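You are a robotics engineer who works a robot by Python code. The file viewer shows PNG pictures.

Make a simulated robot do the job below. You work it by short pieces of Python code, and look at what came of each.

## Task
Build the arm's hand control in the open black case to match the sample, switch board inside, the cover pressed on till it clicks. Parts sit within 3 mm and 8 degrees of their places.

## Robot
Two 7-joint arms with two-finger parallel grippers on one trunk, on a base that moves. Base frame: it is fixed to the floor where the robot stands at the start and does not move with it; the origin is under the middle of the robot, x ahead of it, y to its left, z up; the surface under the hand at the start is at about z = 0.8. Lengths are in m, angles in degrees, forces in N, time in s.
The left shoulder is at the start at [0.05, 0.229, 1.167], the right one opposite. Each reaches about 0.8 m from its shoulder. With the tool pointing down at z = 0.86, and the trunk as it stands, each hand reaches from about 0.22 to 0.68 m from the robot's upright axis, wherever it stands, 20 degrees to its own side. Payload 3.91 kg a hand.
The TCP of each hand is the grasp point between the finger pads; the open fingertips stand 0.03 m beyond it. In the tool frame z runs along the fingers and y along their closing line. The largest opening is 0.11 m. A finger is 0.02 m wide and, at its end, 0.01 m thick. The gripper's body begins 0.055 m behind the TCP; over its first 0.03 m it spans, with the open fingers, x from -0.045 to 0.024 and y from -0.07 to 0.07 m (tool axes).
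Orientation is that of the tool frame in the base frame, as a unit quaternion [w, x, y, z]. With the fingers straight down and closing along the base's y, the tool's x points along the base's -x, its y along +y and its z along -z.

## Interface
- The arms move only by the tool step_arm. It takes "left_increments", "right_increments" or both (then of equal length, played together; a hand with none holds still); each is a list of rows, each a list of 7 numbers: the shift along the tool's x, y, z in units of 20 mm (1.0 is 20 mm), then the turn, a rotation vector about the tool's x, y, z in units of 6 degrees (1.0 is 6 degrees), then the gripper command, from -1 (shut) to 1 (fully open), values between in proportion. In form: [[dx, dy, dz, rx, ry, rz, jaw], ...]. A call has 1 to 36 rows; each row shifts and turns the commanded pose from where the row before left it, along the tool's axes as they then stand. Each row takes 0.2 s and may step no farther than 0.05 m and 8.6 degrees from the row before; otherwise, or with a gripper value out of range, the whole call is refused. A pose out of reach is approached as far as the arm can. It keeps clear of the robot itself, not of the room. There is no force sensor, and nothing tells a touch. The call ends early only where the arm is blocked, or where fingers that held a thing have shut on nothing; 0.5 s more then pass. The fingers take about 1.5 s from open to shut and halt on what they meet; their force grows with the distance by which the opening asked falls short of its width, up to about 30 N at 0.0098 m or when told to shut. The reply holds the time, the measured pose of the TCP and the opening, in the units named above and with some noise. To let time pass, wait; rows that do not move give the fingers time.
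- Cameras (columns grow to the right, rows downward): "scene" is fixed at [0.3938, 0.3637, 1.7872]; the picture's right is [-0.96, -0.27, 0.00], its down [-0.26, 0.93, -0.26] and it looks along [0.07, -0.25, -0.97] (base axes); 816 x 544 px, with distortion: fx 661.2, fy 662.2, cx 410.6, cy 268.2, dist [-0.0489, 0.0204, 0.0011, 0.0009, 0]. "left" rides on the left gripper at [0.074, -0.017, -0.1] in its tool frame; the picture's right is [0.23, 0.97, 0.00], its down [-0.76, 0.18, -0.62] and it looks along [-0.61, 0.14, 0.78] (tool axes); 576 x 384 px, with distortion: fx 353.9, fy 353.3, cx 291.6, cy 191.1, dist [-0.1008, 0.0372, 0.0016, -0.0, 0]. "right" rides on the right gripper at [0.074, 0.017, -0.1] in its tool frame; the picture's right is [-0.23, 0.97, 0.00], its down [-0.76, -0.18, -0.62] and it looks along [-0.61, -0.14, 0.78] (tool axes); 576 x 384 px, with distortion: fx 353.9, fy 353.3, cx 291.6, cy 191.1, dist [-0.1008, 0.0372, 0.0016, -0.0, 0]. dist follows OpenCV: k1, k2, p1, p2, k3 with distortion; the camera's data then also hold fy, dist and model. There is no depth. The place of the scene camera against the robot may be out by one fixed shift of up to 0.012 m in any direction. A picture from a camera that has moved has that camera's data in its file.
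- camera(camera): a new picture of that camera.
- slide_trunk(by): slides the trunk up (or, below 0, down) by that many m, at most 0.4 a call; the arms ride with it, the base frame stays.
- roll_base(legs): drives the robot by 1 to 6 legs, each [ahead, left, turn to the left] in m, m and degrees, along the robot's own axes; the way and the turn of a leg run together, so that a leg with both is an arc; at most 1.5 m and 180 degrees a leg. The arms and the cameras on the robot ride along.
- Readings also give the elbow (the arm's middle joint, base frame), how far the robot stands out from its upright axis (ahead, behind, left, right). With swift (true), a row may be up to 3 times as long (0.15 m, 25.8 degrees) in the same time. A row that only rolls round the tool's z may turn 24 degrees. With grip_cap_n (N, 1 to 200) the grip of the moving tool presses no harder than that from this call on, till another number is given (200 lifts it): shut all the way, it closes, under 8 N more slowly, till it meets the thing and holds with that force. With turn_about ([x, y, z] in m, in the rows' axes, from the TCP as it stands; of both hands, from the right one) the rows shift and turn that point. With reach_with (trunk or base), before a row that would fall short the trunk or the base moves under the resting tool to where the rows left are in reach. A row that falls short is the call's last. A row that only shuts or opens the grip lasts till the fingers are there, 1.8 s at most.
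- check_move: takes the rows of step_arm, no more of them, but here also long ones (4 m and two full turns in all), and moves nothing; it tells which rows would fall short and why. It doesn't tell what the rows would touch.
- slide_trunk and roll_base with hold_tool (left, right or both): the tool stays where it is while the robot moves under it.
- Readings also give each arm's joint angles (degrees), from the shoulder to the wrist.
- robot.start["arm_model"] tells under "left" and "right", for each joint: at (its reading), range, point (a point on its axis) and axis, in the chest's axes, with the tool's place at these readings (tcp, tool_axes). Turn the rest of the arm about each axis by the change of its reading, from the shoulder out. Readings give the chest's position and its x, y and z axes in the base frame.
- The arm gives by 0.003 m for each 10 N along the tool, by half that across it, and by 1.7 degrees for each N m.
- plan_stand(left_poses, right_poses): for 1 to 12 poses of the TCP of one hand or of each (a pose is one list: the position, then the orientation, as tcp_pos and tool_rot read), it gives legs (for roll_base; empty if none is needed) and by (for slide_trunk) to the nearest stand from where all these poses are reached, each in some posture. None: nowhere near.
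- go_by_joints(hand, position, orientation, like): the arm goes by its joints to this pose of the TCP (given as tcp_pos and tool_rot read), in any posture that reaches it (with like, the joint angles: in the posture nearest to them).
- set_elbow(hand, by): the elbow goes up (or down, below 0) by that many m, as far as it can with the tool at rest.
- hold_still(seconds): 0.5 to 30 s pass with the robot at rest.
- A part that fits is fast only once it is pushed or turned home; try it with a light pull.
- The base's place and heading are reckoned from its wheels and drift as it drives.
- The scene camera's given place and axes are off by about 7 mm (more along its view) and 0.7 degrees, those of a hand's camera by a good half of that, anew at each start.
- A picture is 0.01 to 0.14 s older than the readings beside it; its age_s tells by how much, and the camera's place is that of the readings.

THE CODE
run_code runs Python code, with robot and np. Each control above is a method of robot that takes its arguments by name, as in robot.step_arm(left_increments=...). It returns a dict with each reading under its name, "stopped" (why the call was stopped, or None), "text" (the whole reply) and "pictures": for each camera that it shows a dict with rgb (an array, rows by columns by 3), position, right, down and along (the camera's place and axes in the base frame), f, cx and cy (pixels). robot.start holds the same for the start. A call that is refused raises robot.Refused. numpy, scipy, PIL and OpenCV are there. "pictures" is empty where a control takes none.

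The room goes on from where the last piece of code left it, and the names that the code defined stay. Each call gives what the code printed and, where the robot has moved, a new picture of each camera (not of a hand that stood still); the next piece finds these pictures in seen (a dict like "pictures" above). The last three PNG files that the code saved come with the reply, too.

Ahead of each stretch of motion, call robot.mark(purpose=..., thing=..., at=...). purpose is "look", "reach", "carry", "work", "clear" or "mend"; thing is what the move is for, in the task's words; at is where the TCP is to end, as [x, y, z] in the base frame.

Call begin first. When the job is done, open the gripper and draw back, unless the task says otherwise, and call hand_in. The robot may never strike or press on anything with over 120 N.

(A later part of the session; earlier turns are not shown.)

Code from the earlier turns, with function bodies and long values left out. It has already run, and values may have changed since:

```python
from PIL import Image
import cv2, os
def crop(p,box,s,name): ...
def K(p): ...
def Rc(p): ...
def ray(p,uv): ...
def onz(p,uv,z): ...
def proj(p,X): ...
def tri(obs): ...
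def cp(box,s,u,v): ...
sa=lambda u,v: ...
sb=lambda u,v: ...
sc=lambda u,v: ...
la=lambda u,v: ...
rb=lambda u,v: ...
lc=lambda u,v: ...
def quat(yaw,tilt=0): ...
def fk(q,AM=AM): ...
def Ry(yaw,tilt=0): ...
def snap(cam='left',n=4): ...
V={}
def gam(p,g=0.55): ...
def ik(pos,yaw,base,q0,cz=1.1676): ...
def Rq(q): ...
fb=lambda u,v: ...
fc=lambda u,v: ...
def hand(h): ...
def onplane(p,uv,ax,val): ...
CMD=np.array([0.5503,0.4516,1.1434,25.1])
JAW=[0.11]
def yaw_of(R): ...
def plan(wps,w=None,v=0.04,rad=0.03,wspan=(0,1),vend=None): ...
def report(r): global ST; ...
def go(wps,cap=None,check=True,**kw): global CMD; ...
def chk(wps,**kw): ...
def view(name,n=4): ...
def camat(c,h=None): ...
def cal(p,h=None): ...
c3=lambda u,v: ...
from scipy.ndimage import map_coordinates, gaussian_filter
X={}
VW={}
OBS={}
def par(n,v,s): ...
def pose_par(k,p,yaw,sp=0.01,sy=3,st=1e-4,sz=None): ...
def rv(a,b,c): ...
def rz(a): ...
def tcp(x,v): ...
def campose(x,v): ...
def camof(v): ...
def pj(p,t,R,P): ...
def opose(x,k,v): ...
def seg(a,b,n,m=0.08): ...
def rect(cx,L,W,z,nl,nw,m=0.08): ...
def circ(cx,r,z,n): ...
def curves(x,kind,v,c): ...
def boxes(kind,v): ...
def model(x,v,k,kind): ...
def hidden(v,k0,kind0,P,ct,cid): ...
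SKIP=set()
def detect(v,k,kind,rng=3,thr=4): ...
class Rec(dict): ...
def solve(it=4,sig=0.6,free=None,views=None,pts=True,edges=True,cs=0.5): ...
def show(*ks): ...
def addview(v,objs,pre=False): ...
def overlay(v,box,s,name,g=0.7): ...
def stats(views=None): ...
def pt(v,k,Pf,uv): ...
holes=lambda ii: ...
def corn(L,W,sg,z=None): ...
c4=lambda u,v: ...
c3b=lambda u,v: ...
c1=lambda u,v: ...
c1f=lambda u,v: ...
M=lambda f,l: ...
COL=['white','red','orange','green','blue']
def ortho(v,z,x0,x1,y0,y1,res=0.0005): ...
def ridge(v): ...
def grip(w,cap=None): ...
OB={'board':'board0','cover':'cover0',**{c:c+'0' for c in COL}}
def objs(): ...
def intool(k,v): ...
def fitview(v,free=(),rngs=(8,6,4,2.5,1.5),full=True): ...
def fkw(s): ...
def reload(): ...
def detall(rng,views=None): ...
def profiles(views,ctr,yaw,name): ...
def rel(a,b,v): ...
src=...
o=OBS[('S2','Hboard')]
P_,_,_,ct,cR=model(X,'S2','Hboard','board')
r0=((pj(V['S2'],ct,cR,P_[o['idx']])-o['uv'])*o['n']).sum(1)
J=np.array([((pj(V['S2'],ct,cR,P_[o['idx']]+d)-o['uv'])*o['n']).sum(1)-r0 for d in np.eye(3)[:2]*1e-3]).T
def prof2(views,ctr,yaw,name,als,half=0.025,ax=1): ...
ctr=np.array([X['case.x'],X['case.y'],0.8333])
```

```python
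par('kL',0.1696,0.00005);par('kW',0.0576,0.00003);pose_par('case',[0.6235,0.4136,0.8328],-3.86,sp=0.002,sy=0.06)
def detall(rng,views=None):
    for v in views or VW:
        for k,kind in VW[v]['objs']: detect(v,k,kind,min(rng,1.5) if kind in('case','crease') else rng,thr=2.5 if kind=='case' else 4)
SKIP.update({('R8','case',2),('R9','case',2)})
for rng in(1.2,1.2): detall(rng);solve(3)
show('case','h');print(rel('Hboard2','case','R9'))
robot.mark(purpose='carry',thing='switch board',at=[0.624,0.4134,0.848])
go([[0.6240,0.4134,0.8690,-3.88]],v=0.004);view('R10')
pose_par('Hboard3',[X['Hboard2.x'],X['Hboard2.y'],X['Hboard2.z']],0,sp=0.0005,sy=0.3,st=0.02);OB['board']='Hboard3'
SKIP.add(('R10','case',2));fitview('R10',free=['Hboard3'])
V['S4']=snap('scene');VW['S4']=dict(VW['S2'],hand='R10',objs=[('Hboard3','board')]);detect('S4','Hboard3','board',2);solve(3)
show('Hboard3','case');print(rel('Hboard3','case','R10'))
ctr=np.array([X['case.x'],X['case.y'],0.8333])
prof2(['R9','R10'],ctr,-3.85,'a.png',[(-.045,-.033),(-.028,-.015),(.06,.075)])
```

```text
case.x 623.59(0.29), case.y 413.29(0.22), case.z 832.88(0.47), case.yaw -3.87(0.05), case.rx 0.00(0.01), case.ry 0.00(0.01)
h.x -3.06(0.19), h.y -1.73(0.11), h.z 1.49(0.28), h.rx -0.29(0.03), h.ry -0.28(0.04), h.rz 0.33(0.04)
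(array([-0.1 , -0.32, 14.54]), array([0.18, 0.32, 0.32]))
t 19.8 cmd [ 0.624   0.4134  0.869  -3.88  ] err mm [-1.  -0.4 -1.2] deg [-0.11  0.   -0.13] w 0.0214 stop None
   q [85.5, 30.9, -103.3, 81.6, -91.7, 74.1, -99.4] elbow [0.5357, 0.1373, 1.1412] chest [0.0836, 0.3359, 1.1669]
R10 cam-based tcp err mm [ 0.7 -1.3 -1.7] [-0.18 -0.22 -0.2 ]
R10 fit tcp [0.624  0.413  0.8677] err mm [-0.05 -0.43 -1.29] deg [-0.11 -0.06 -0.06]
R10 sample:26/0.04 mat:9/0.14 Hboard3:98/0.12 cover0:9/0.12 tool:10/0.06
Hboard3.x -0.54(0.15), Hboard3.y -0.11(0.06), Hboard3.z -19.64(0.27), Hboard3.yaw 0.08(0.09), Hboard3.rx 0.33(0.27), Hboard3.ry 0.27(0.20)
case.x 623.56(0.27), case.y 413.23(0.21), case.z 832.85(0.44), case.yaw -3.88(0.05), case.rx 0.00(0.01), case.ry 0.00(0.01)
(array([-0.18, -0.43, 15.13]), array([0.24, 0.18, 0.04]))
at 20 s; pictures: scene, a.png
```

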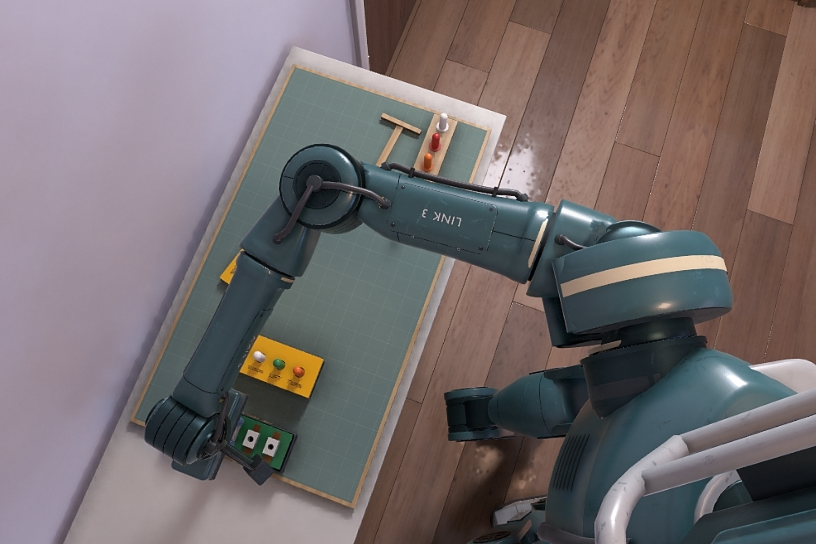

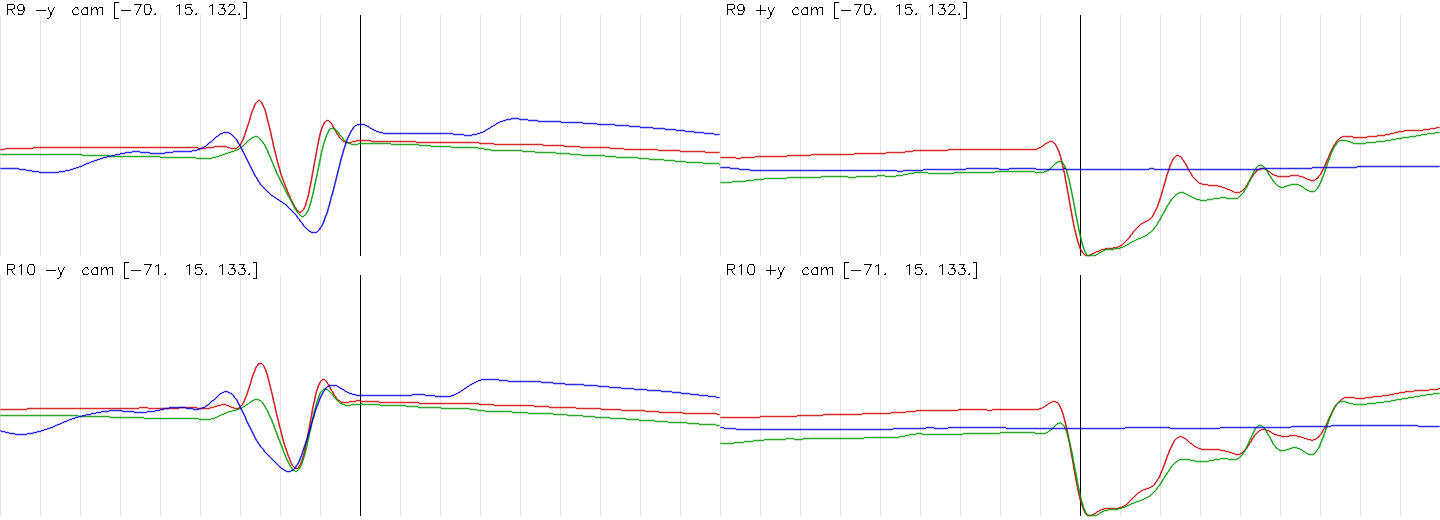

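```python
go([[0.6240,0.4139,0.8688,-3.88],[0.6240,0.4139,0.8635,-3.88]],v=0.002,rad=0.0003);view('R11')
SKIP.add(('R11','case',2));fitview('R11');print(rel('Hboard3','case','R11'))
prof2(['R10','R11'],ctr,-3.85,'a.png',[(-.045,-.033),(-.028,-.015),(.06,.075)])
```

```text
t 21.0 cmd [ 0.624   0.4139  0.8635 -3.88  ] err mm [-0.3  0.6  2.2] deg [-0.02 -0.69 -0.25] w 0.0214 stop None
   q [85.3, 30.6, -103.4, 81.4, -92.4, 73.6, -99.1] elbow [0.5361, 0.1396, 1.1384] chest [0.0833, 0.3359, 1.167]
R11 cam-based tcp err mm [ 1.6 -0.1  2.8] [-0.02 -0.75 -0.14]
R11 fit tcp [0.6248 0.4145 0.8658] err mm [0.75 0.62 2.35] deg [-0.   -0.72 -0.21]
R11 sample:22/0.03 mat:10/0.20 Hboard3:98/0.23 cover0:7/0.11 tool:10/0.06
(array([ 0.92,  1.21, 13.29]), array([ 0.3 , -0.84, -0.12]))
at 21 s; pictures: scene, a.png
```

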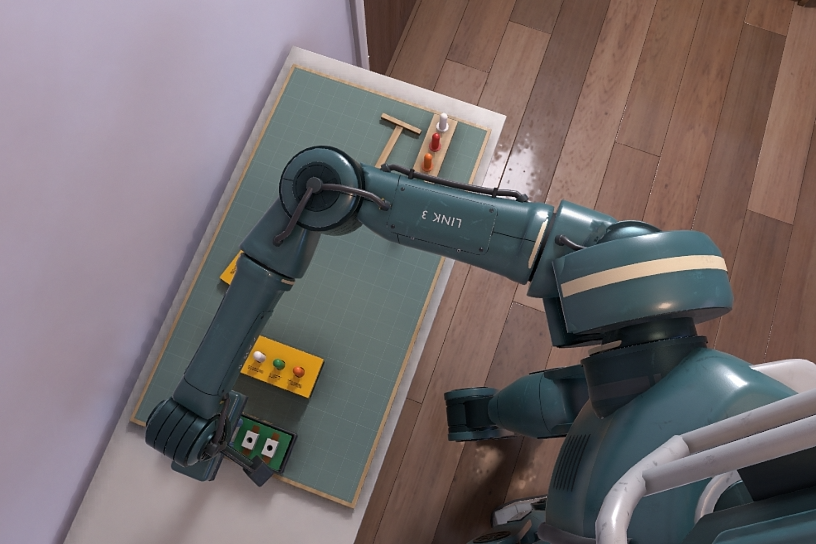

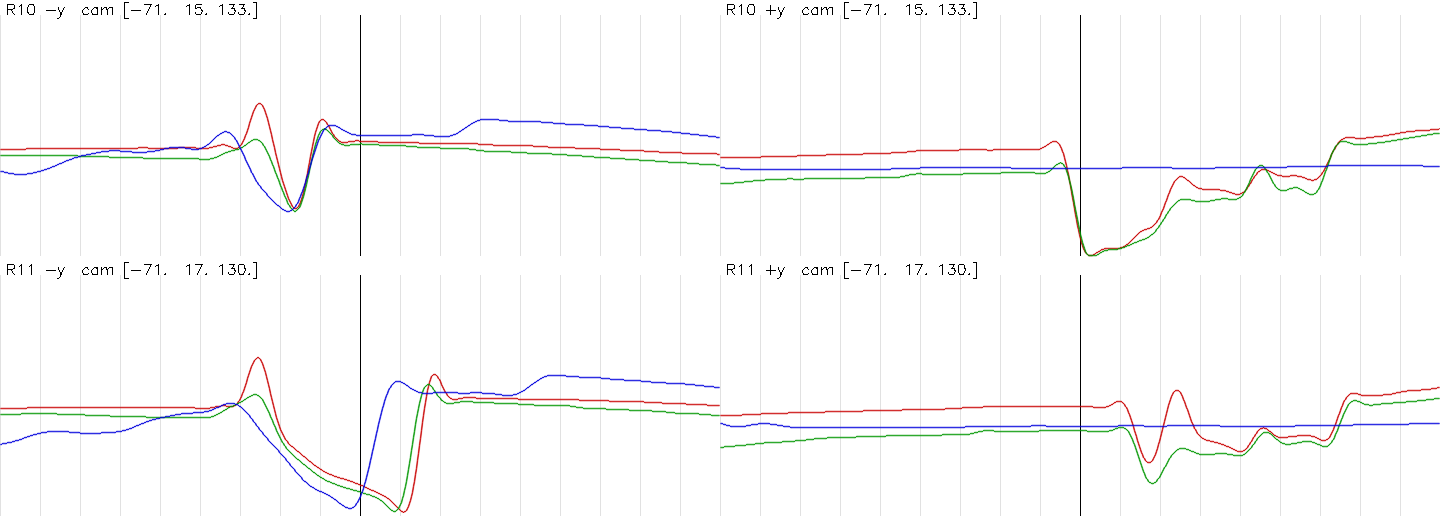

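```python
go([[0.6225,0.4135,0.8635,-3.88]],v=0.001);view('R12')
pose_par('Hboard4',[X['Hboard3.x'],X['Hboard3.y'],X['Hboard3.z']],0,sp=0.0005,sy=0.3,st=0.02);OB['board']='Hboard4'
SKIP.add(('R12','case',2));fitview('R12',free=['Hboard4']);show('Hboard4');print(rel('Hboard4','case','R12'))
prof2(['R11','R12'],ctr,-3.85,'a.png',[(-.045,-.033),(-.028,-.015),(.06,.075)])
```

```text
t 21.9 cmd [ 0.6225  0.4135  0.8635 -3.88  ] err mm [1.4 0.7 0.6] deg [ 0.09 -0.69 -0.25] w 0.0214 stop None
   q [85.3, 30.7, -103.5, 81.7, -92.5, 73.5, -98.9] elbow [0.5361, 0.1396, 1.1384] chest [0.0834, 0.3359, 1.167]
R12 cam-based tcp err mm [1.8 0.5 3.1] [ 0.07 -0.72 -0.2 ]
R12 fit tcp [0.6238 0.4145 0.8654] err mm [1.26 0.95 1.89] deg [ 0.05 -0.73 -0.23]
R12 sample:23/0.07 mat:9/0.08 Hboard4:89/0.11 cover0:3/0.17 tool:10/0.06 case:1/0.81
Hboard4.x -0.51(0.15), Hboard4.y -0.15(0.07), Hboard4.z -19.86(0.29), Hboard4.yaw 0.07(0.11), Hboard4.rx -0.01(0.35), Hboard4.ry -0.88(0.27)
(array([-0.04,  1.13, 12.69]), array([-0.03, -1.61, -0.15]))
at 22 s; pictures: scene, a.png
```

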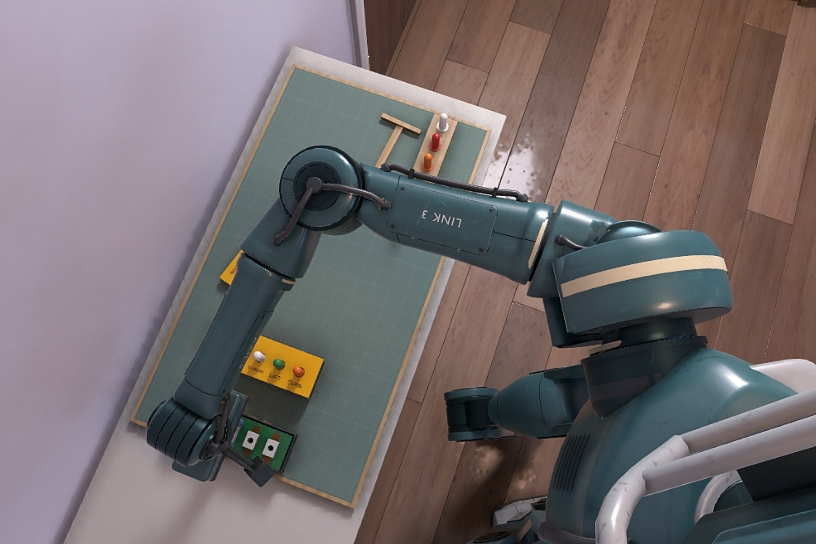

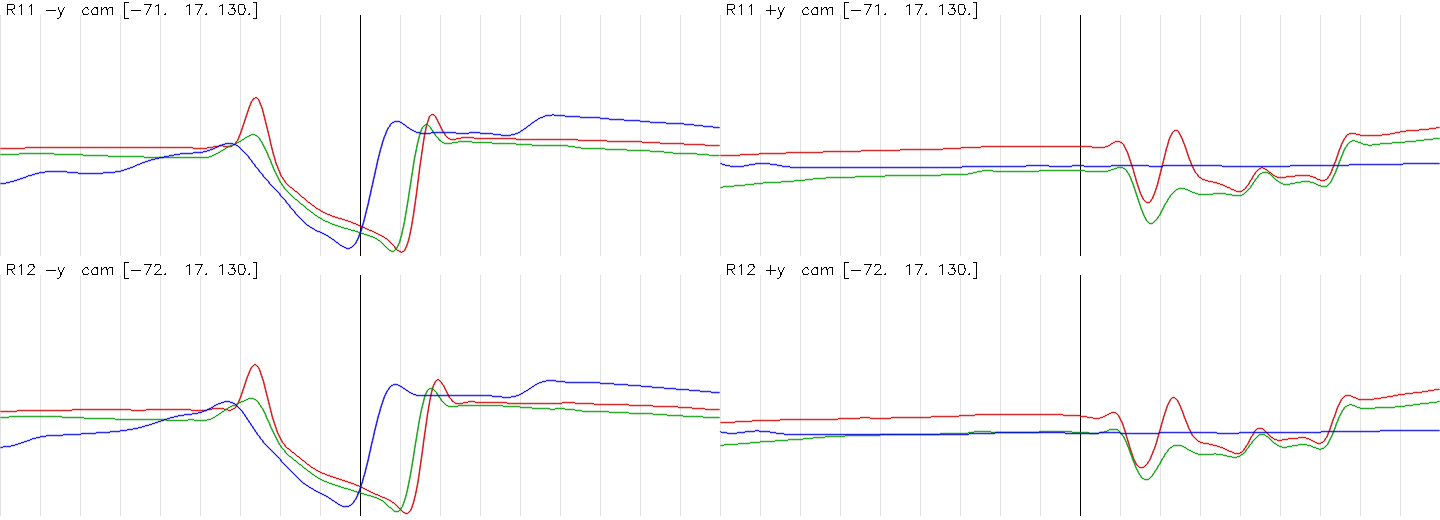

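```python
go([[0.6215,0.4127,0.8635,-3.88]],v=0.001);view('R13')
pose_par('Hboard5',[X['Hboard3.x'],X['Hboard3.y'],X['Hboard3.z']],0,sp=0.0005,sy=0.3,st=0.02);OB['board']='Hboard5'
SKIP.add(('R13','case',2));fitview('R13',free=['Hboard5']);show('Hboard5');print(rel('Hboard5','case','R13'))
prof2(['R12','R13'],ctr,-3.85,'a.png',[(-.045,-.033),(-.028,-.015),(.06,.075)])
V['S5']=snap('scene');crop(gam(V['S5']),(220,400,310,485),10,'b.png')
```

```text
t 22.8 cmd [ 0.6215  0.4127  0.8635 -3.88  ] err mm [ 1.1  1.1 -0.2] deg [-0.12 -0.11 -0.25] w 0.0214 stop None
   q [85.0, 30.8, -103.4, 81.4, -92.0, 73.7, -99.3] elbow [0.5342, 0.1393, 1.1392] chest [0.0836, 0.3359, 1.167]
R13 cam-based tcp err mm [ 1.9 -0.1  1.1] [-0.1  -0.08 -0.2 ]
R13 fit tcp [0.6227 0.4132 0.8636] err mm [1.21 0.49 0.09] deg [-0.1  -0.05 -0.22]
R13 sample:23/0.03 case:1/0.87 mat:8/0.07 Hboard5:85/0.11 cover0:3/0.04 tool:10/0.00
Hboard5.x -0.56(0.15), Hboard5.y -0.14(0.07), Hboard5.z -19.78(0.28), Hboard5.yaw 0.09(0.11), Hboard5.rx 0.44(0.47), Hboard5.ry -0.84(0.27)
(array([-1.4 , -0.19, 11.02]), array([ 0.28, -0.92, -0.13]))
at 23 s; pictures: scene, a.png, b.png
```

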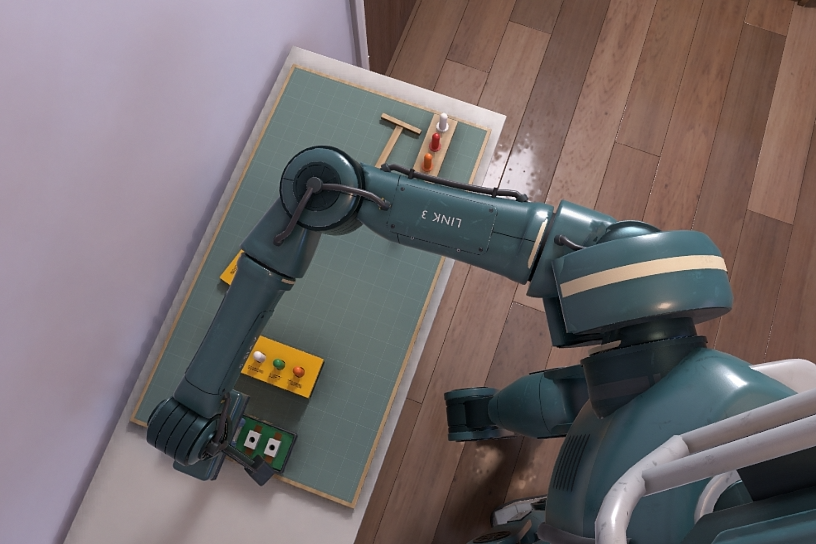

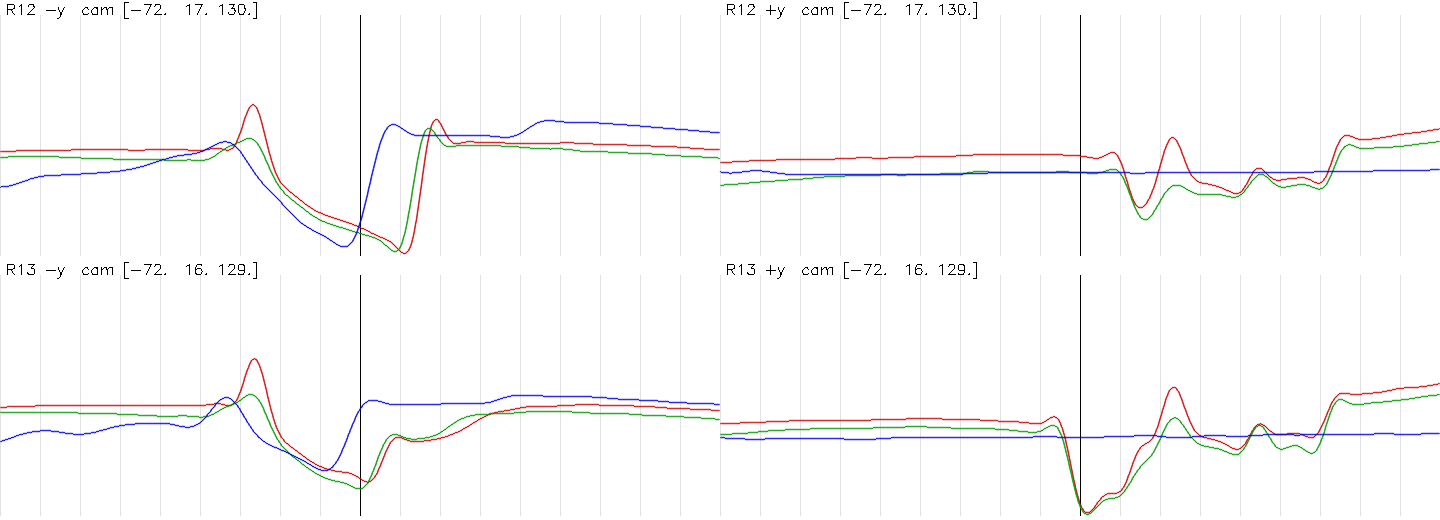

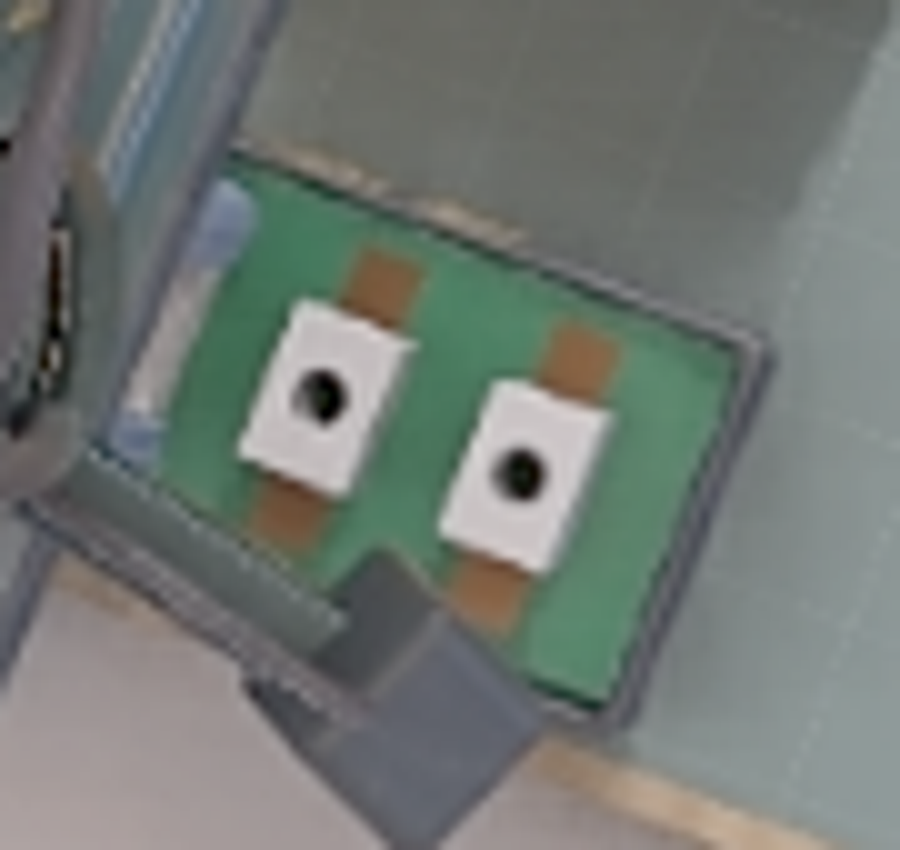

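```python
go([[0.6222,0.4131,0.8470,-3.88]],v=0.004);view('R14')
pose_par('Hboard6',[X['Hboard3.x'],X['Hboard3.y'],X['Hboard3.z']],0,sp=0.0005,sy=0.3,st=0.02);OB['board']='Hboard6'
SKIP.add(('R14','case',2));fitview('R14',free=['Hboard6']);show('Hboard6');print(rel('Hboard6','case','R14'),opose(X,'Hboard6','R14')[0],X['mat.z'])
overlay('R14',(0,0,460,300),3,'a.png',0.55)
```

```text
t 24.5 cmd [ 0.6222  0.4131  0.847  -3.88  ] err mm [0.4 0.6 2.9] deg [ 0.    0.11 -0.13] w 0.0214 stop None
   q [83.5, 30.2, -103.6, 80.0, -92.5, 72.5, -100.0] elbow [0.5327, 0.1406, 1.1304] chest [0.0831, 0.3357, 1.1671]
R14 cam-based tcp err mm [ 1.1 -0.2  3.3] [ 0.05  0.16 -0.16]
R14 fit tcp [0.6228 0.413  0.8503] err mm [ 0.64 -0.12  3.31] deg [ 0.02  0.19 -0.14]
R14 sample:15/0.02 case:1/0.27 mat:9/0.09 Hboard6:89/0.12 tool:10/0.12
Hboard6.x -0.53(0.14), Hboard6.y -0.16(0.07), Hboard6.z -19.72(0.26), Hboard6.yaw 0.07(0.10), Hboard6.rx 0.14(0.42), Hboard6.ry -0.37(0.25)
(array([-1.35, -0.43, -2.11]), array([ 0.13, -0.19, -0.06])) [0.6222 0.4129 0.8306] 0.8117928498318101
at 25 s; pictures: scene, right, a.png
```

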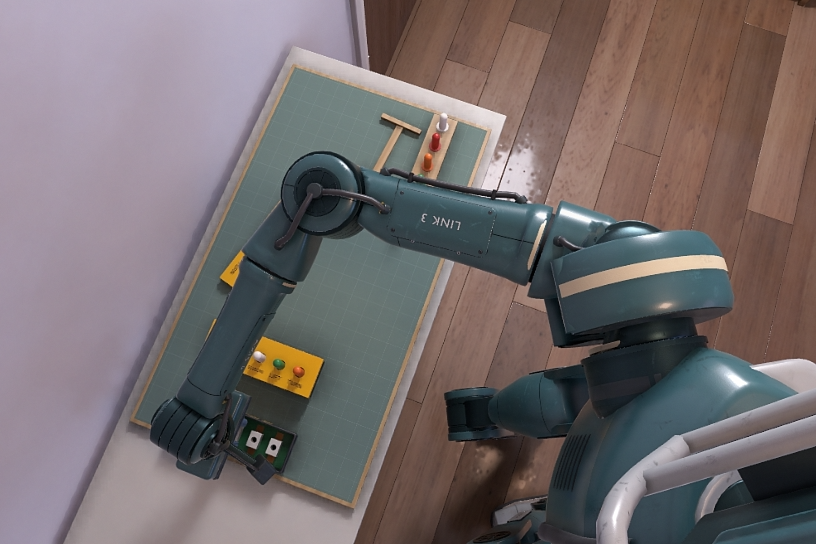

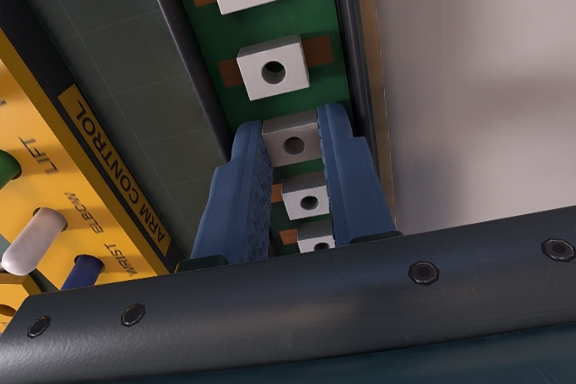

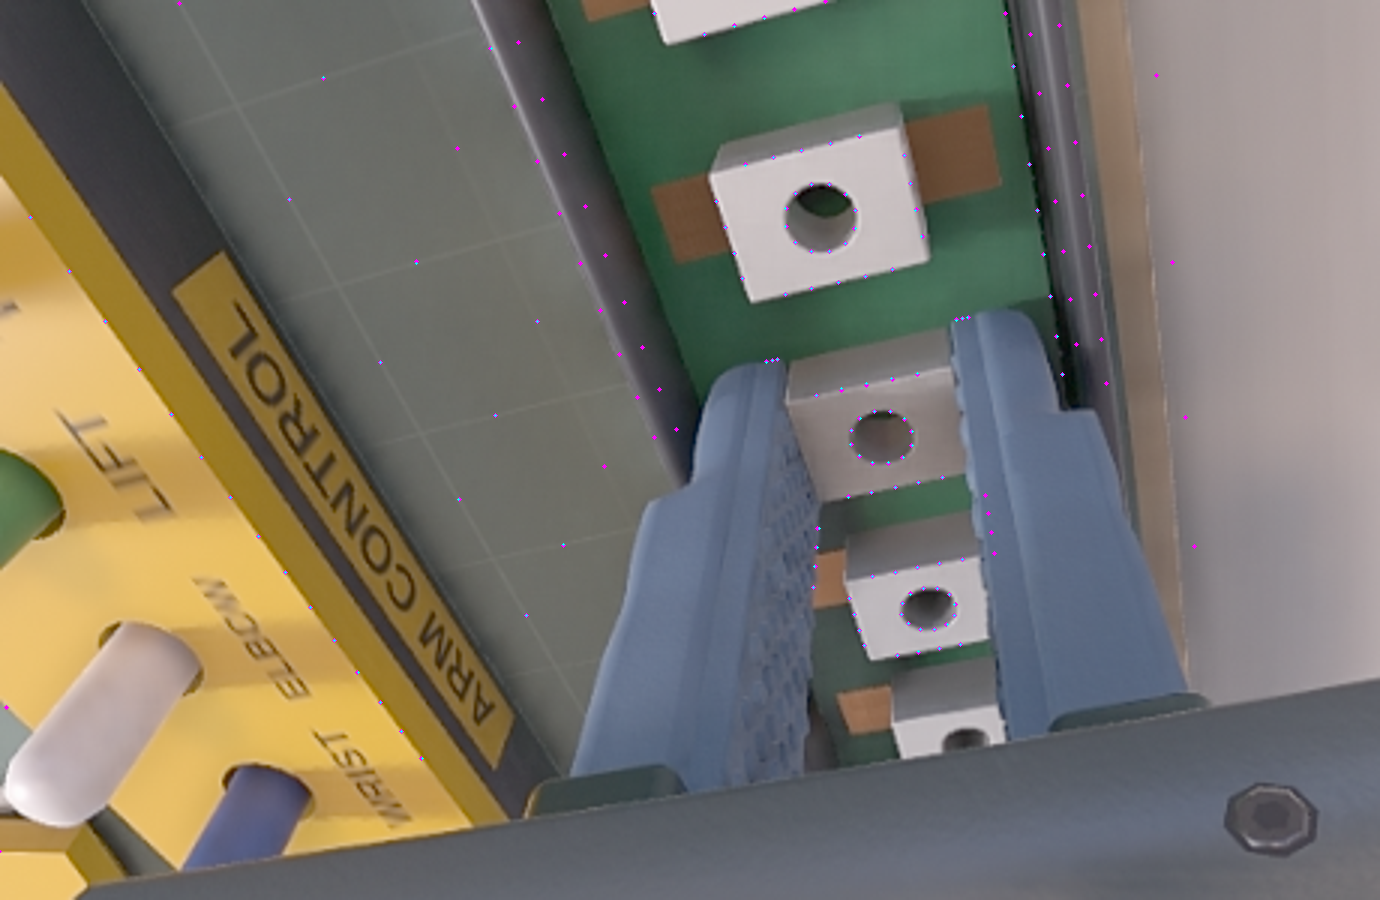

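```python
go([[0.6234,0.4141,0.8502,-3.88]],v=0.004)
robot.mark(purpose='clear',thing='switch board',at=[0.62,0.41,0.92])
grip(0.027)
go([[0.6234,0.4141,0.895,-3.88],[0.612,0.395,0.93,-6]],v=0.025,rad=0.02);view('R15')
pose_par('board1',[0.6228,0.4135,0.8306],-3.9,sp=0.002,sy=0.5,st=0.002);OB['board']='board1'
fitview('R15',free=['board1']);show('board1','case','h',*[c+'0' for c in COL],'rack','dims')
overlay('R15',(100,0,460,280),3.5,'a.png',0.55)
```

```text
t 25.6 cmd [ 0.6234  0.4141  0.8502 -3.88  ] err mm [ 0.2 -0.3  1.9] deg [-0.11  0.12 -0.13] w 0.0214 stop None
   q [83.6, 30.2, -103.6, 80.1, -92.5, 72.6, -100.0] elbow [0.5351, 0.1386, 1.1317] chest [0.0836, 0.3359, 1.167]
t 26.1 cmd [ 0.6234  0.4141  0.8502 -3.88  ] err mm [ 0.6 -1.  -1.6] deg [ 0.    0.11 -0.13] w 0.0274 stop None
   q [83.5, 30.2, -103.6, 80.0, -92.6, 72.5, -100.0] elbow [0.5351, 0.1386, 1.1317] chest [0.0836, 0.3359, 1.167]
t 27.6 cmd [ 0.612  0.395  0.93  -6.   ] err mm [0.8 0.2 0.2] deg [ 0.11 -0.12  0.16] w 0.0274 stop None
   q [92.0, 36.4, -101.6, 90.4, -88.6, 79.4, -95.2] elbow [0.5336, 0.1114, 1.1749] chest [0.0847, 0.3366, 1.1693]
R15 cam-based tcp err mm [ 0.3 -0.7  0.1] [ 0.21 -0.27  0.21]
R15 fit tcp [0.6126 0.3951 0.9298] err mm [ 0.59  0.08 -0.19] deg [ 0.14 -0.22  0.13]
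R15 sample:41/0.09 case:17/0.21 mat:38/0.22 board1:80/0.12 cover0:84/0.11 tool:18/0.22
board1.x 622.87(0.29), board1.y 413.13(0.18), board1.z 830.53(0.56), board1.yaw -3.90(0.14), board1.rx -0.00(0.11), board1.ry -0.00(0.11)
case.x 623.55(0.22), case.y 413.34(0.16), case.z 832.80(0.37), case.yaw -3.89(0.05), case.rx 0.00(0.01), case.ry -0.00(0.01)
h.x -3.04(0.14), h.y -1.75(0.10), h.z 1.34(0.19), h.rx -0.30(0.03), h.ry -0.26(0.04), h.rz 0.32(0.03)
white0.x 465.82(0.32), white0.y -125.20(0.36), white0.z 829.15(0.91), white0.yaw -0.00(0.00), white0.rx -0.08(0.22), white0.ry -0.01(0.22)
red0.x 468.18(0.26), red0.y -89.03(0.27), red0.z 828.55(0.35), red0.yaw 0.00(0.00), red0.rx 0.06(0.19), red0.ry -0.05(0.19)
orange0.x 470.62(0.25), orange0.y -53.06(0.25), orange0.z 828.85(0.34), orange0.yaw -0.00(0.00), orange0.rx 0.08(0.15), orange0.ry 0.06(0.18)
green0.x 473.11(0.24), green0.y -17.21(0.23), green0.z 828.53(0.35), green0.yaw 0.00(0.00), green0.rx -0.13(0.11), green0.ry -0.03(0.19)
blue0.x 475.50(0.22), blue0.y 18.93(0.22), blue0.z 829.32(0.37), blue0.yaw 0.00(0.00), blue0.rx -0.01(0.20), blue0.ry 0.07(0.19)
rack.x 470.66(0.23), rack.y -53.22(0.27), rack.z 827.63(0.30), rack.yaw -93.86(0.07), rack.rx 0.00(0.01), rack.ry -0.00(0.01)
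fw 9.70(0.04), fo 1.70(0.13), pitch 29.99(0.02), bL 161.97(0.21), bW 49.97(0.07), sH 12.06(0.15), sL 15.90(0.03), sW 21.71(0.04), sR 4.03(0.01), cL 170.39(0.17), cW 58.16(0.07), cR 7.17(0.04), kL 169.59(0.05), kW 57.61(0.03), kT 2.99(0.02), rL 179.87(0.30), rW 39.94(0.09), g 25.02(0.01), uR 5.90(0.02), uH 38.23(0.15), uF 9.71(0.03), kr 1.28(0.20), kc 0.20(0.21), kD 17.15(0.52)
at 28 s; pictures: scene, right, a.png
```

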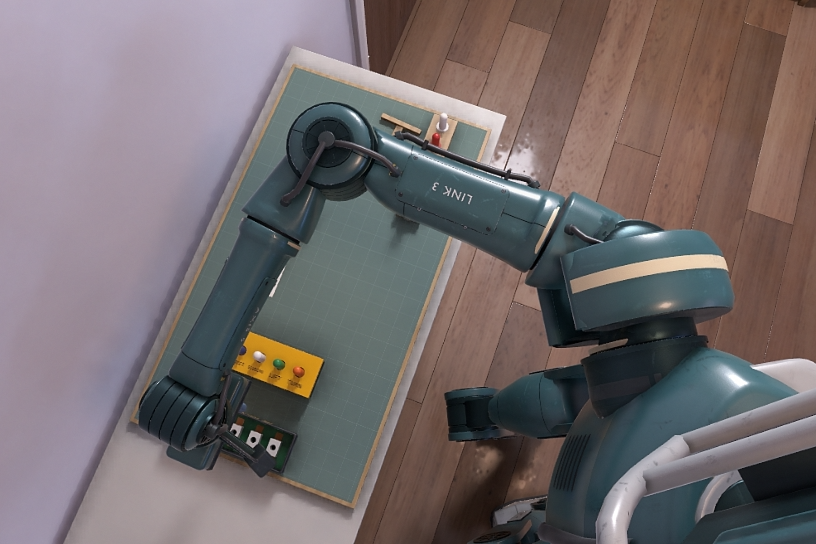

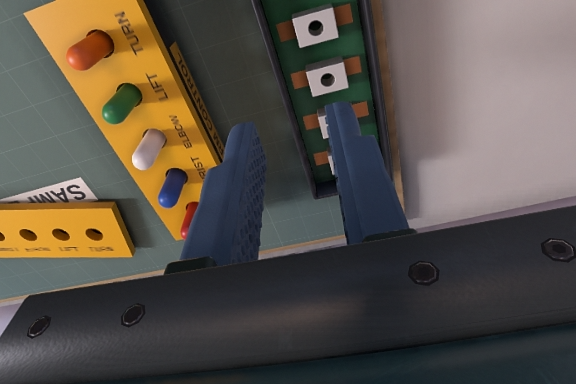

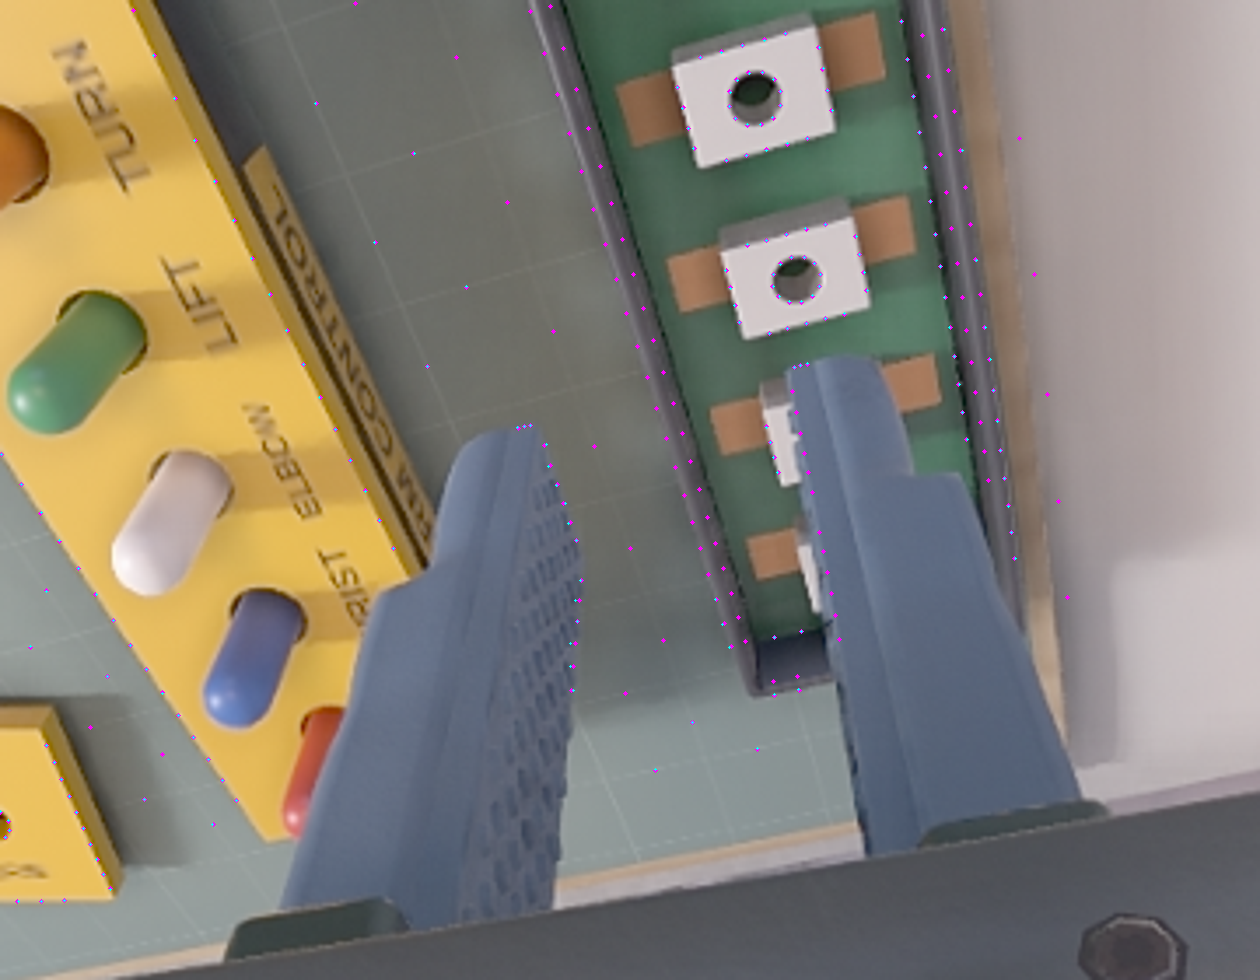

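```python
def plan(wps,w=None,v=0.04,rad=0.03,wspan=(0,1)):
    pts=[CMD.copy()]+[np.array(a,float) for a in wps];vs=list(v) if np.ndim(v) else [v]*len(wps)
    D=[pts[0]];U=[]
    for i in range(1,len(pts)-1):
        a,b,c=pts[i-1],pts[i],pts[i+1];ra=rad[i-1] if np.ndim(rad) else rad
        la_,lb=np.linalg.norm((b-a)[:3]),np.linalg.norm((c-b)[:3])
        p0=b+(a-b)*min(0.5,ra/la_);p2=b+(c-b)*min(0.5,ra/lb)
        D+=list(np.linspace(D[-1],p0,101)[1:]);U+=[vs[i-1]]*100
        D+=[(1-t)**2*p0+2*t*(1-t)*b+t*t*p2 for t in np.linspace(0,1,21)[1:]];U+=[min(vs[i-1],vs[i],0.02)]*20
    D+=list(np.linspace(D[-1],pts[-1],101)[1:]);U+=[vs[-1]]*100;D=np.array(D);d=np.diff(D,axis=0);U=np.array(U)
    ds=np.maximum(np.linalg.norm(d[:,:3],axis=1),abs(d[:,3])/8.0*0.04)+1e-12;acc=0.012;u0=0.004
    u=u0
    for i in range(len(U)): u=U[i]=min(U[i],np.sqrt(u*u+2*acc*ds[i]))
    u=u0/2
    for i in range(len(U))[::-1]: u=U[i]=min(U[i],np.sqrt(u*u+2*acc*0.7*ds[i]))
    s=np.r_[0,np.cumsum(ds/U)];n=max(1,int(np.ceil(s[-1])));ss=(np.arange(n)+1)/n*s[-1]
    Q=np.array([np.interp(ss,s,D[:,j]) for j in range(4)]).T
    w=JAW[0] if w is None else w
    ws=JAW[0]+(w-JAW[0])*np.clip(((np.arange(n)+1)/n-wspan[0])/(wspan[1]-wspan[0]),0,1)
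    rows=[];c=CMD.copy()
    for q,wi in zip(Q,ws):
        t=Ry(c[3]).T@(q[:3]-c[:3])/0.02
        rows.append([float(x) for x in (*t,0,0,-(q[3]-c[3])/6,np.clip(wi/0.055-1,-1,1))]);c=q
    return rows,c,w
def xyz(k): return np.array([X[k+'.'+a] for a in 'xyz'])
def slot(i): t,R=opose(X,OB['board'],None);return t+R@[i*0.03,0,0]
PY=-70
def to_button(c,off=(0,0)):
    b=xyz(c+'0');x,y=b[0]+off[0],b[1]+off[1]
    robot.mark(purpose='reach',thing=c+' button',at=[x,y,0.871])
    wps=[[x,y,0.928,PY],[x,y,0.872,PY]];v=[0.04,0.015]
    if CMD[2]<0.92: wps=[[CMD[0],CMD[1],0.93,CMD[3]]]+wps;v=[0.02]+v
    rows,_,_=plan(wps,w=0.026,v=v,rad=0.02);t=robot.check_move(right_increments=rows)['text'];print(len(rows),t);assert 'every row is in reach' in t
    go(wps,w=0.026,v=v,rad=0.02);n='P'+c;view(n);fitview(n,free=[c+'0'],full=False);print('button in tool',intool(c+'0',n))
to_button('orange',(-0.0003,0.0007))
overlay('Porange',(100,0,460,280),3.5,'a.png',0.7)
```

```text
19 every row is in reach
t 31.8 cmd [  0.4703  -0.0524   0.872  -70.    ] err mm [ 0.5  1.5 -1.2] deg [0.13 0.19 0.2 ] w 0.0274 stop None
   q [95.0, 123.1, -114.3, 121.3, -103.1, 74.5, -84.4] elbow [0.202, -0.159, 1.1463] chest [0.0843, 0.3367, 1.1683]
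Porange cam-based tcp err mm [ 0.7  0.7 -0.4] [-0.04  0.13  0.12]
Porange fit tcp [ 0.4706 -0.0518  0.8709] err mm [ 0.25  0.52 -1.09] deg [0.   0.12 0.08]
Porange rack:19/0.11 mat:34/0.26 red0:10/0.27 orange0:42/0.27 green0:28/0.50 tool:18/0.12
button in tool (array([ 0.0012, -0.0002, -0.042 ]), array([69.9243, -0.0733,  0.1184]))
at 32 s; pictures: scene, right, a.png
```

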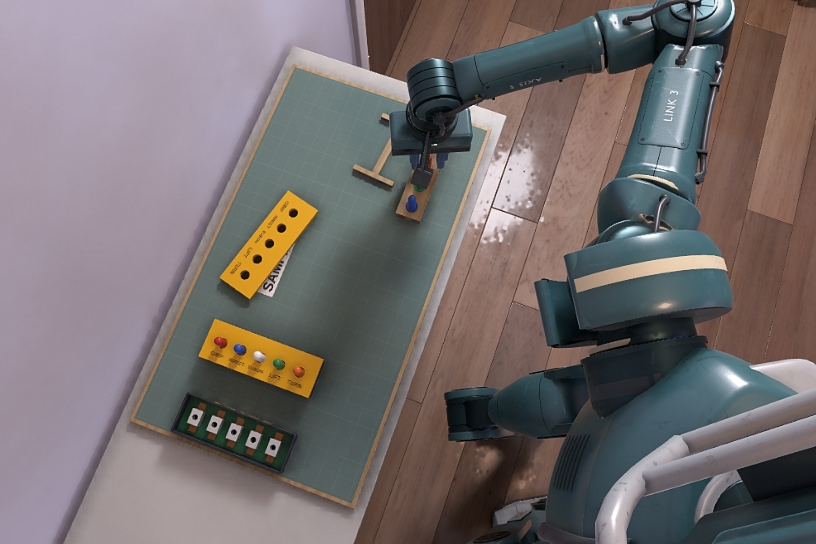

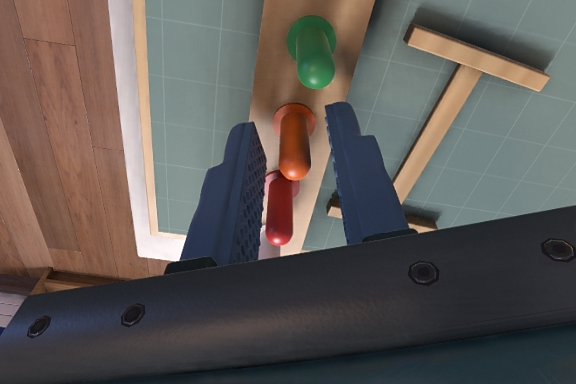

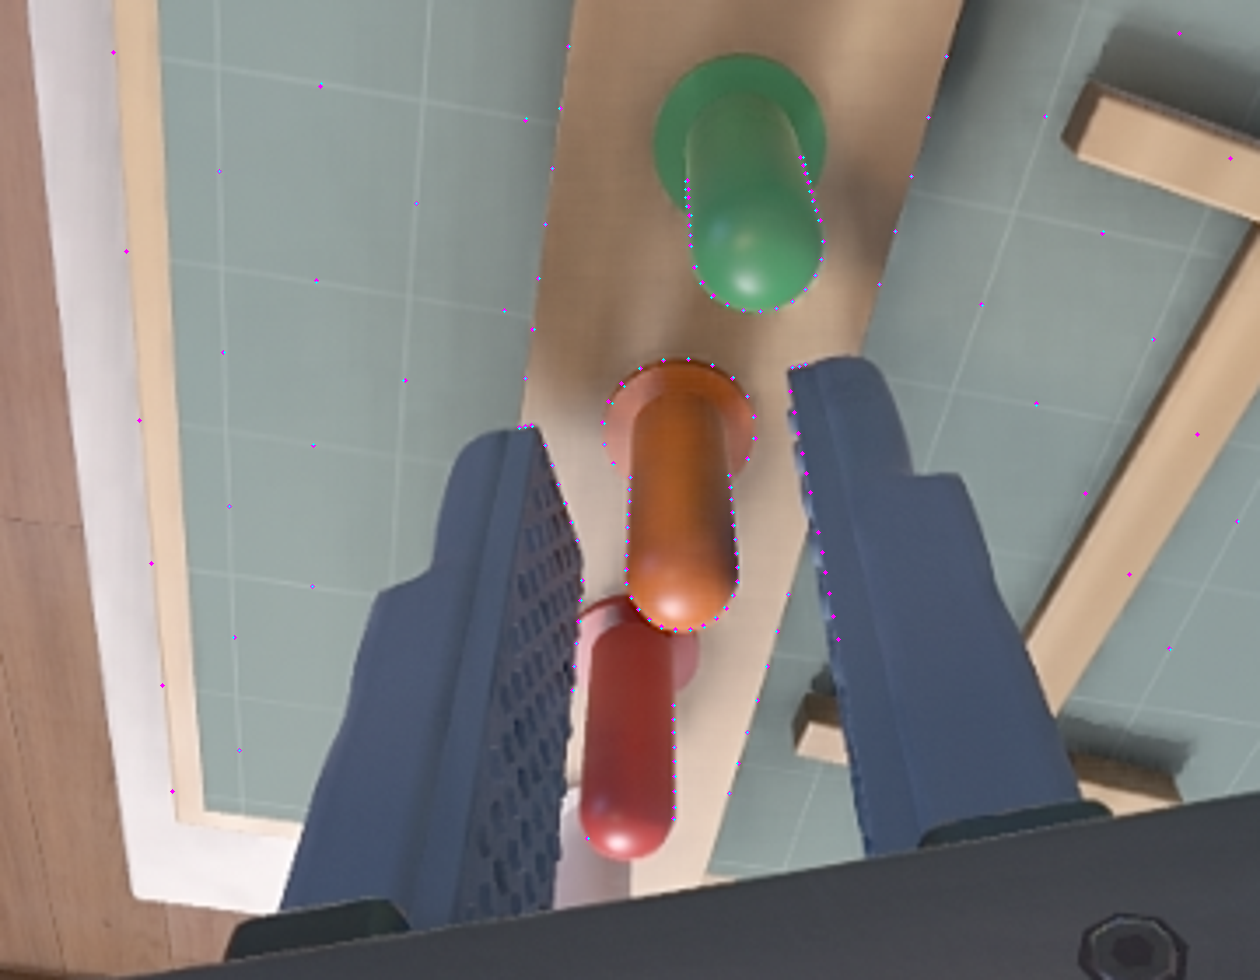

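```python
src=src.replace("r=x['uR'];h=x['uH']-r;o=[circ(0,x['uF'],0,20)]","r=x['uR'];h=x['uH']-r;o=[circ(0,x['uF'],0,28)];f_=o[0][0];f_[:,2]=np.where(f_[:,:2]@np.round(c[:2],3)>x['uF']**2,0,x['uT'])")
src=src.replace("""        for c,h in boxes(kind,v):
""","""        if kind=='button':
            s_=np.clip(-(o[:,:2]*d[:,:2]).sum(1)/(d[:,:2]**2).sum(1),0,1);q=o+d*s_[:,None];hh=X['uH']-X['uR']
            m=(np.hypot(q[:,0],q[:,1])<X['uR']+infl)&(q[:,2]>-.001)&(q[:,2]<hh)
            e=np.array([0,0,hh])-o;s_=np.clip((e*d).sum(1)/(d*d).sum(1),0,1);m|=np.linalg.norm(e-d*s_[:,None],axis=1)<X['uR']+infl
            if k==k0: m&=cid==0
            else: s_=-o[:,2]/d[:,2];q=o+d*s_[:,None];m|=(s_>-0.02)&(np.hypot(q[:,0],q[:,1])<X['uF']+infl+.001)
            hid|=m;continue
        for c,h in boxes(kind,v):
""")
src=src.replace("f_[:,:2]@np.round(c[:2],3)>x['uF']**2,0,x['uT'])","True,np.clip(.5-4*(f_[:,:2]@c[:2]-x['uF']**2)/x['uF']/np.hypot(c[0],c[1]),0,1)*x['uT'],0)")
src=src.replace("    if k.startswith('H'):\n","    if k[:-1] in COL: t[2]=x['rack.z'] if k[-1]=='0' else t[2]\n    if k.startswith('H'):\n")
reload();par('uT',0.002,0.0004);par('uH',0.0395,0.002);par('uF',0.0095,0.001)
for c in COL:
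    for a in('rx','ry'): par(c+'0.'+a,0,0.001)
V['S6']=snap('scene',6);VW['S6']=dict(cam='scene',objs=[('board1','board'),('case','case'),('sample','sample')])
for rng in(2.5,1.5): detall(rng);solve(3)
show('h','dims','rack','board1',*[c+'0' for c in COL]);stats(['R4','R5','Porange','S6']);print(intool('orange0','Porange'))
def take(c):
    t0,_=intool(c+'0','P'+c);grip(0.0);n='G'+c;view(n)
    pose_par('Hg'+c,t0,0,sp=0.002,sy=1e-3,st=0.03,sz=0.0002);OB[c]='Hg'+c
    fitview(n,free=['Hg'+c],full=False);show('Hg'+c)
take('orange')
overlay('Gorange',(200,0,400,260),4,'a.png',0.7)
```

```text
h.x -3.08(0.13), h.y -1.73(0.09), h.z 1.30(0.19), h.rx -0.29(0.03), h.ry -0.23(0.04), h.rz 0.33(0.03)
fw 9.71(0.04), fo 1.70(0.12), pitch 29.99(0.02), bL 161.96(0.20), bW 49.98(0.07), sH 12.07(0.15), sL 15.90(0.03), sW 21.72(0.04), sR 4.03(0.01), cL 170.40(0.17), cW 58.14(0.07), cR 7.17(0.04), kL 169.59(0.05), kW 57.61(0.03), kT 2.98(0.02), rL 179.88(0.30), rW 39.91(0.07), g 25.01(0.01), uR 5.90(0.02), uH 39.31(0.11), uF 9.48(0.05), kr 1.32(0.19), kc -0.16(0.20), kD 17.94(0.52), uT 2.05(0.16)
rack.x 470.68(0.20), rack.y -53.09(0.26), rack.z 827.78(0.28), rack.yaw -93.86(0.06), rack.rx -0.00(0.01), rack.ry 0.00(0.01)
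board1.x 623.02(0.24), board1.y 413.23(0.17), board1.z 830.73(0.57), board1.yaw -3.91(0.11), board1.rx 0.00(0.11), board1.ry 0.00(0.11)
white0.x 465.89(0.27), white0.y -124.98(0.30), white0.z 828.00(3.00), white0.yaw -0.00(0.00), white0.rx -0.00(0.06), white0.ry -0.00(0.06)
red0.x 468.28(0.22), red0.y -88.89(0.24), red0.z 828.00(3.00), red0.yaw -0.00(0.00), red0.rx 0.00(0.06), red0.ry -0.00(0.06)
orange0.x 470.67(0.20), orange0.y -53.01(0.22), orange0.z 828.00(3.00), orange0.yaw -0.00(0.00), orange0.rx 0.01(0.05), orange0.ry -0.00(0.05)
green0.x 473.13(0.20), green0.y -17.08(0.21), green0.z 828.00(3.00), green0.yaw -0.00(0.00), green0.rx -0.02(0.05), green0.ry -0.00(0.05)
blue0.x 475.53(0.19), blue0.y 18.78(0.21), blue0.z 828.00(3.00), blue0.yaw 0.00(0.00), blue0.rx -0.00(0.06), blue0.ry 0.00(0.06)
R4 board0:145/0.13 rack:20/0.01 tool:18/0.12 mat:60/0.20 red0:27/0.01 orange0:36/0.12 green0:36/0.11
R5 rack:21/0.00 mat:29/0.19 board0:113/0.25 red0:10/0.01 orange0:36/0.13 green0:32/0.12 blue0:3/0.01 tool:18/0.13
Porange rack:19/0.11 mat:34/0.25 red0:15/0.12 orange0:36/0.14 green0:36/0.35 tool:18/0.12
S6 board1:158/0.13 case:83/0.26 sample:68/0.12
(array([ 0.0012, -0.0003, -0.0432]), array([69.9107, -0.1228, -0.0186]))
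t 32.6 cmd [  0.4703  -0.0524   0.872  -70.    ] err mm [ 0.5  1.4 -1.3] deg [0.13 0.19 0.2 ] w 0.0108 stop None
   q [95.0, 123.1, -114.3, 121.3, -103.1, 74.5, -84.4] elbow [0.202, -0.159, 1.1463] chest [0.0843, 0.3367, 1.1684]
Gorange cam-based tcp err mm [ 0.7  0.7 -0.4] [-0.04  0.13  0.11]
Gorange fit tcp [ 0.4707 -0.0521  0.8707] err mm [ 0.42  0.31 -1.31] deg [0.08 0.14 0.1 ]
Gorange rack:15/0.11 mat:39/0.24 red0:13/0.11 Hgorange:5/0.24 green0:36/0.34 tool:11/0.12
Hgorange.x 1.41(0.92), Hgorange.y -0.12(0.93), Hgorange.z -43.16(0.20), Hgorange.yaw -0.00(0.00), Hgorange.rx -0.07(1.54), Hgorange.ry 0.09(1.54)
at 33 s; pictures: scene, right, a.png
```

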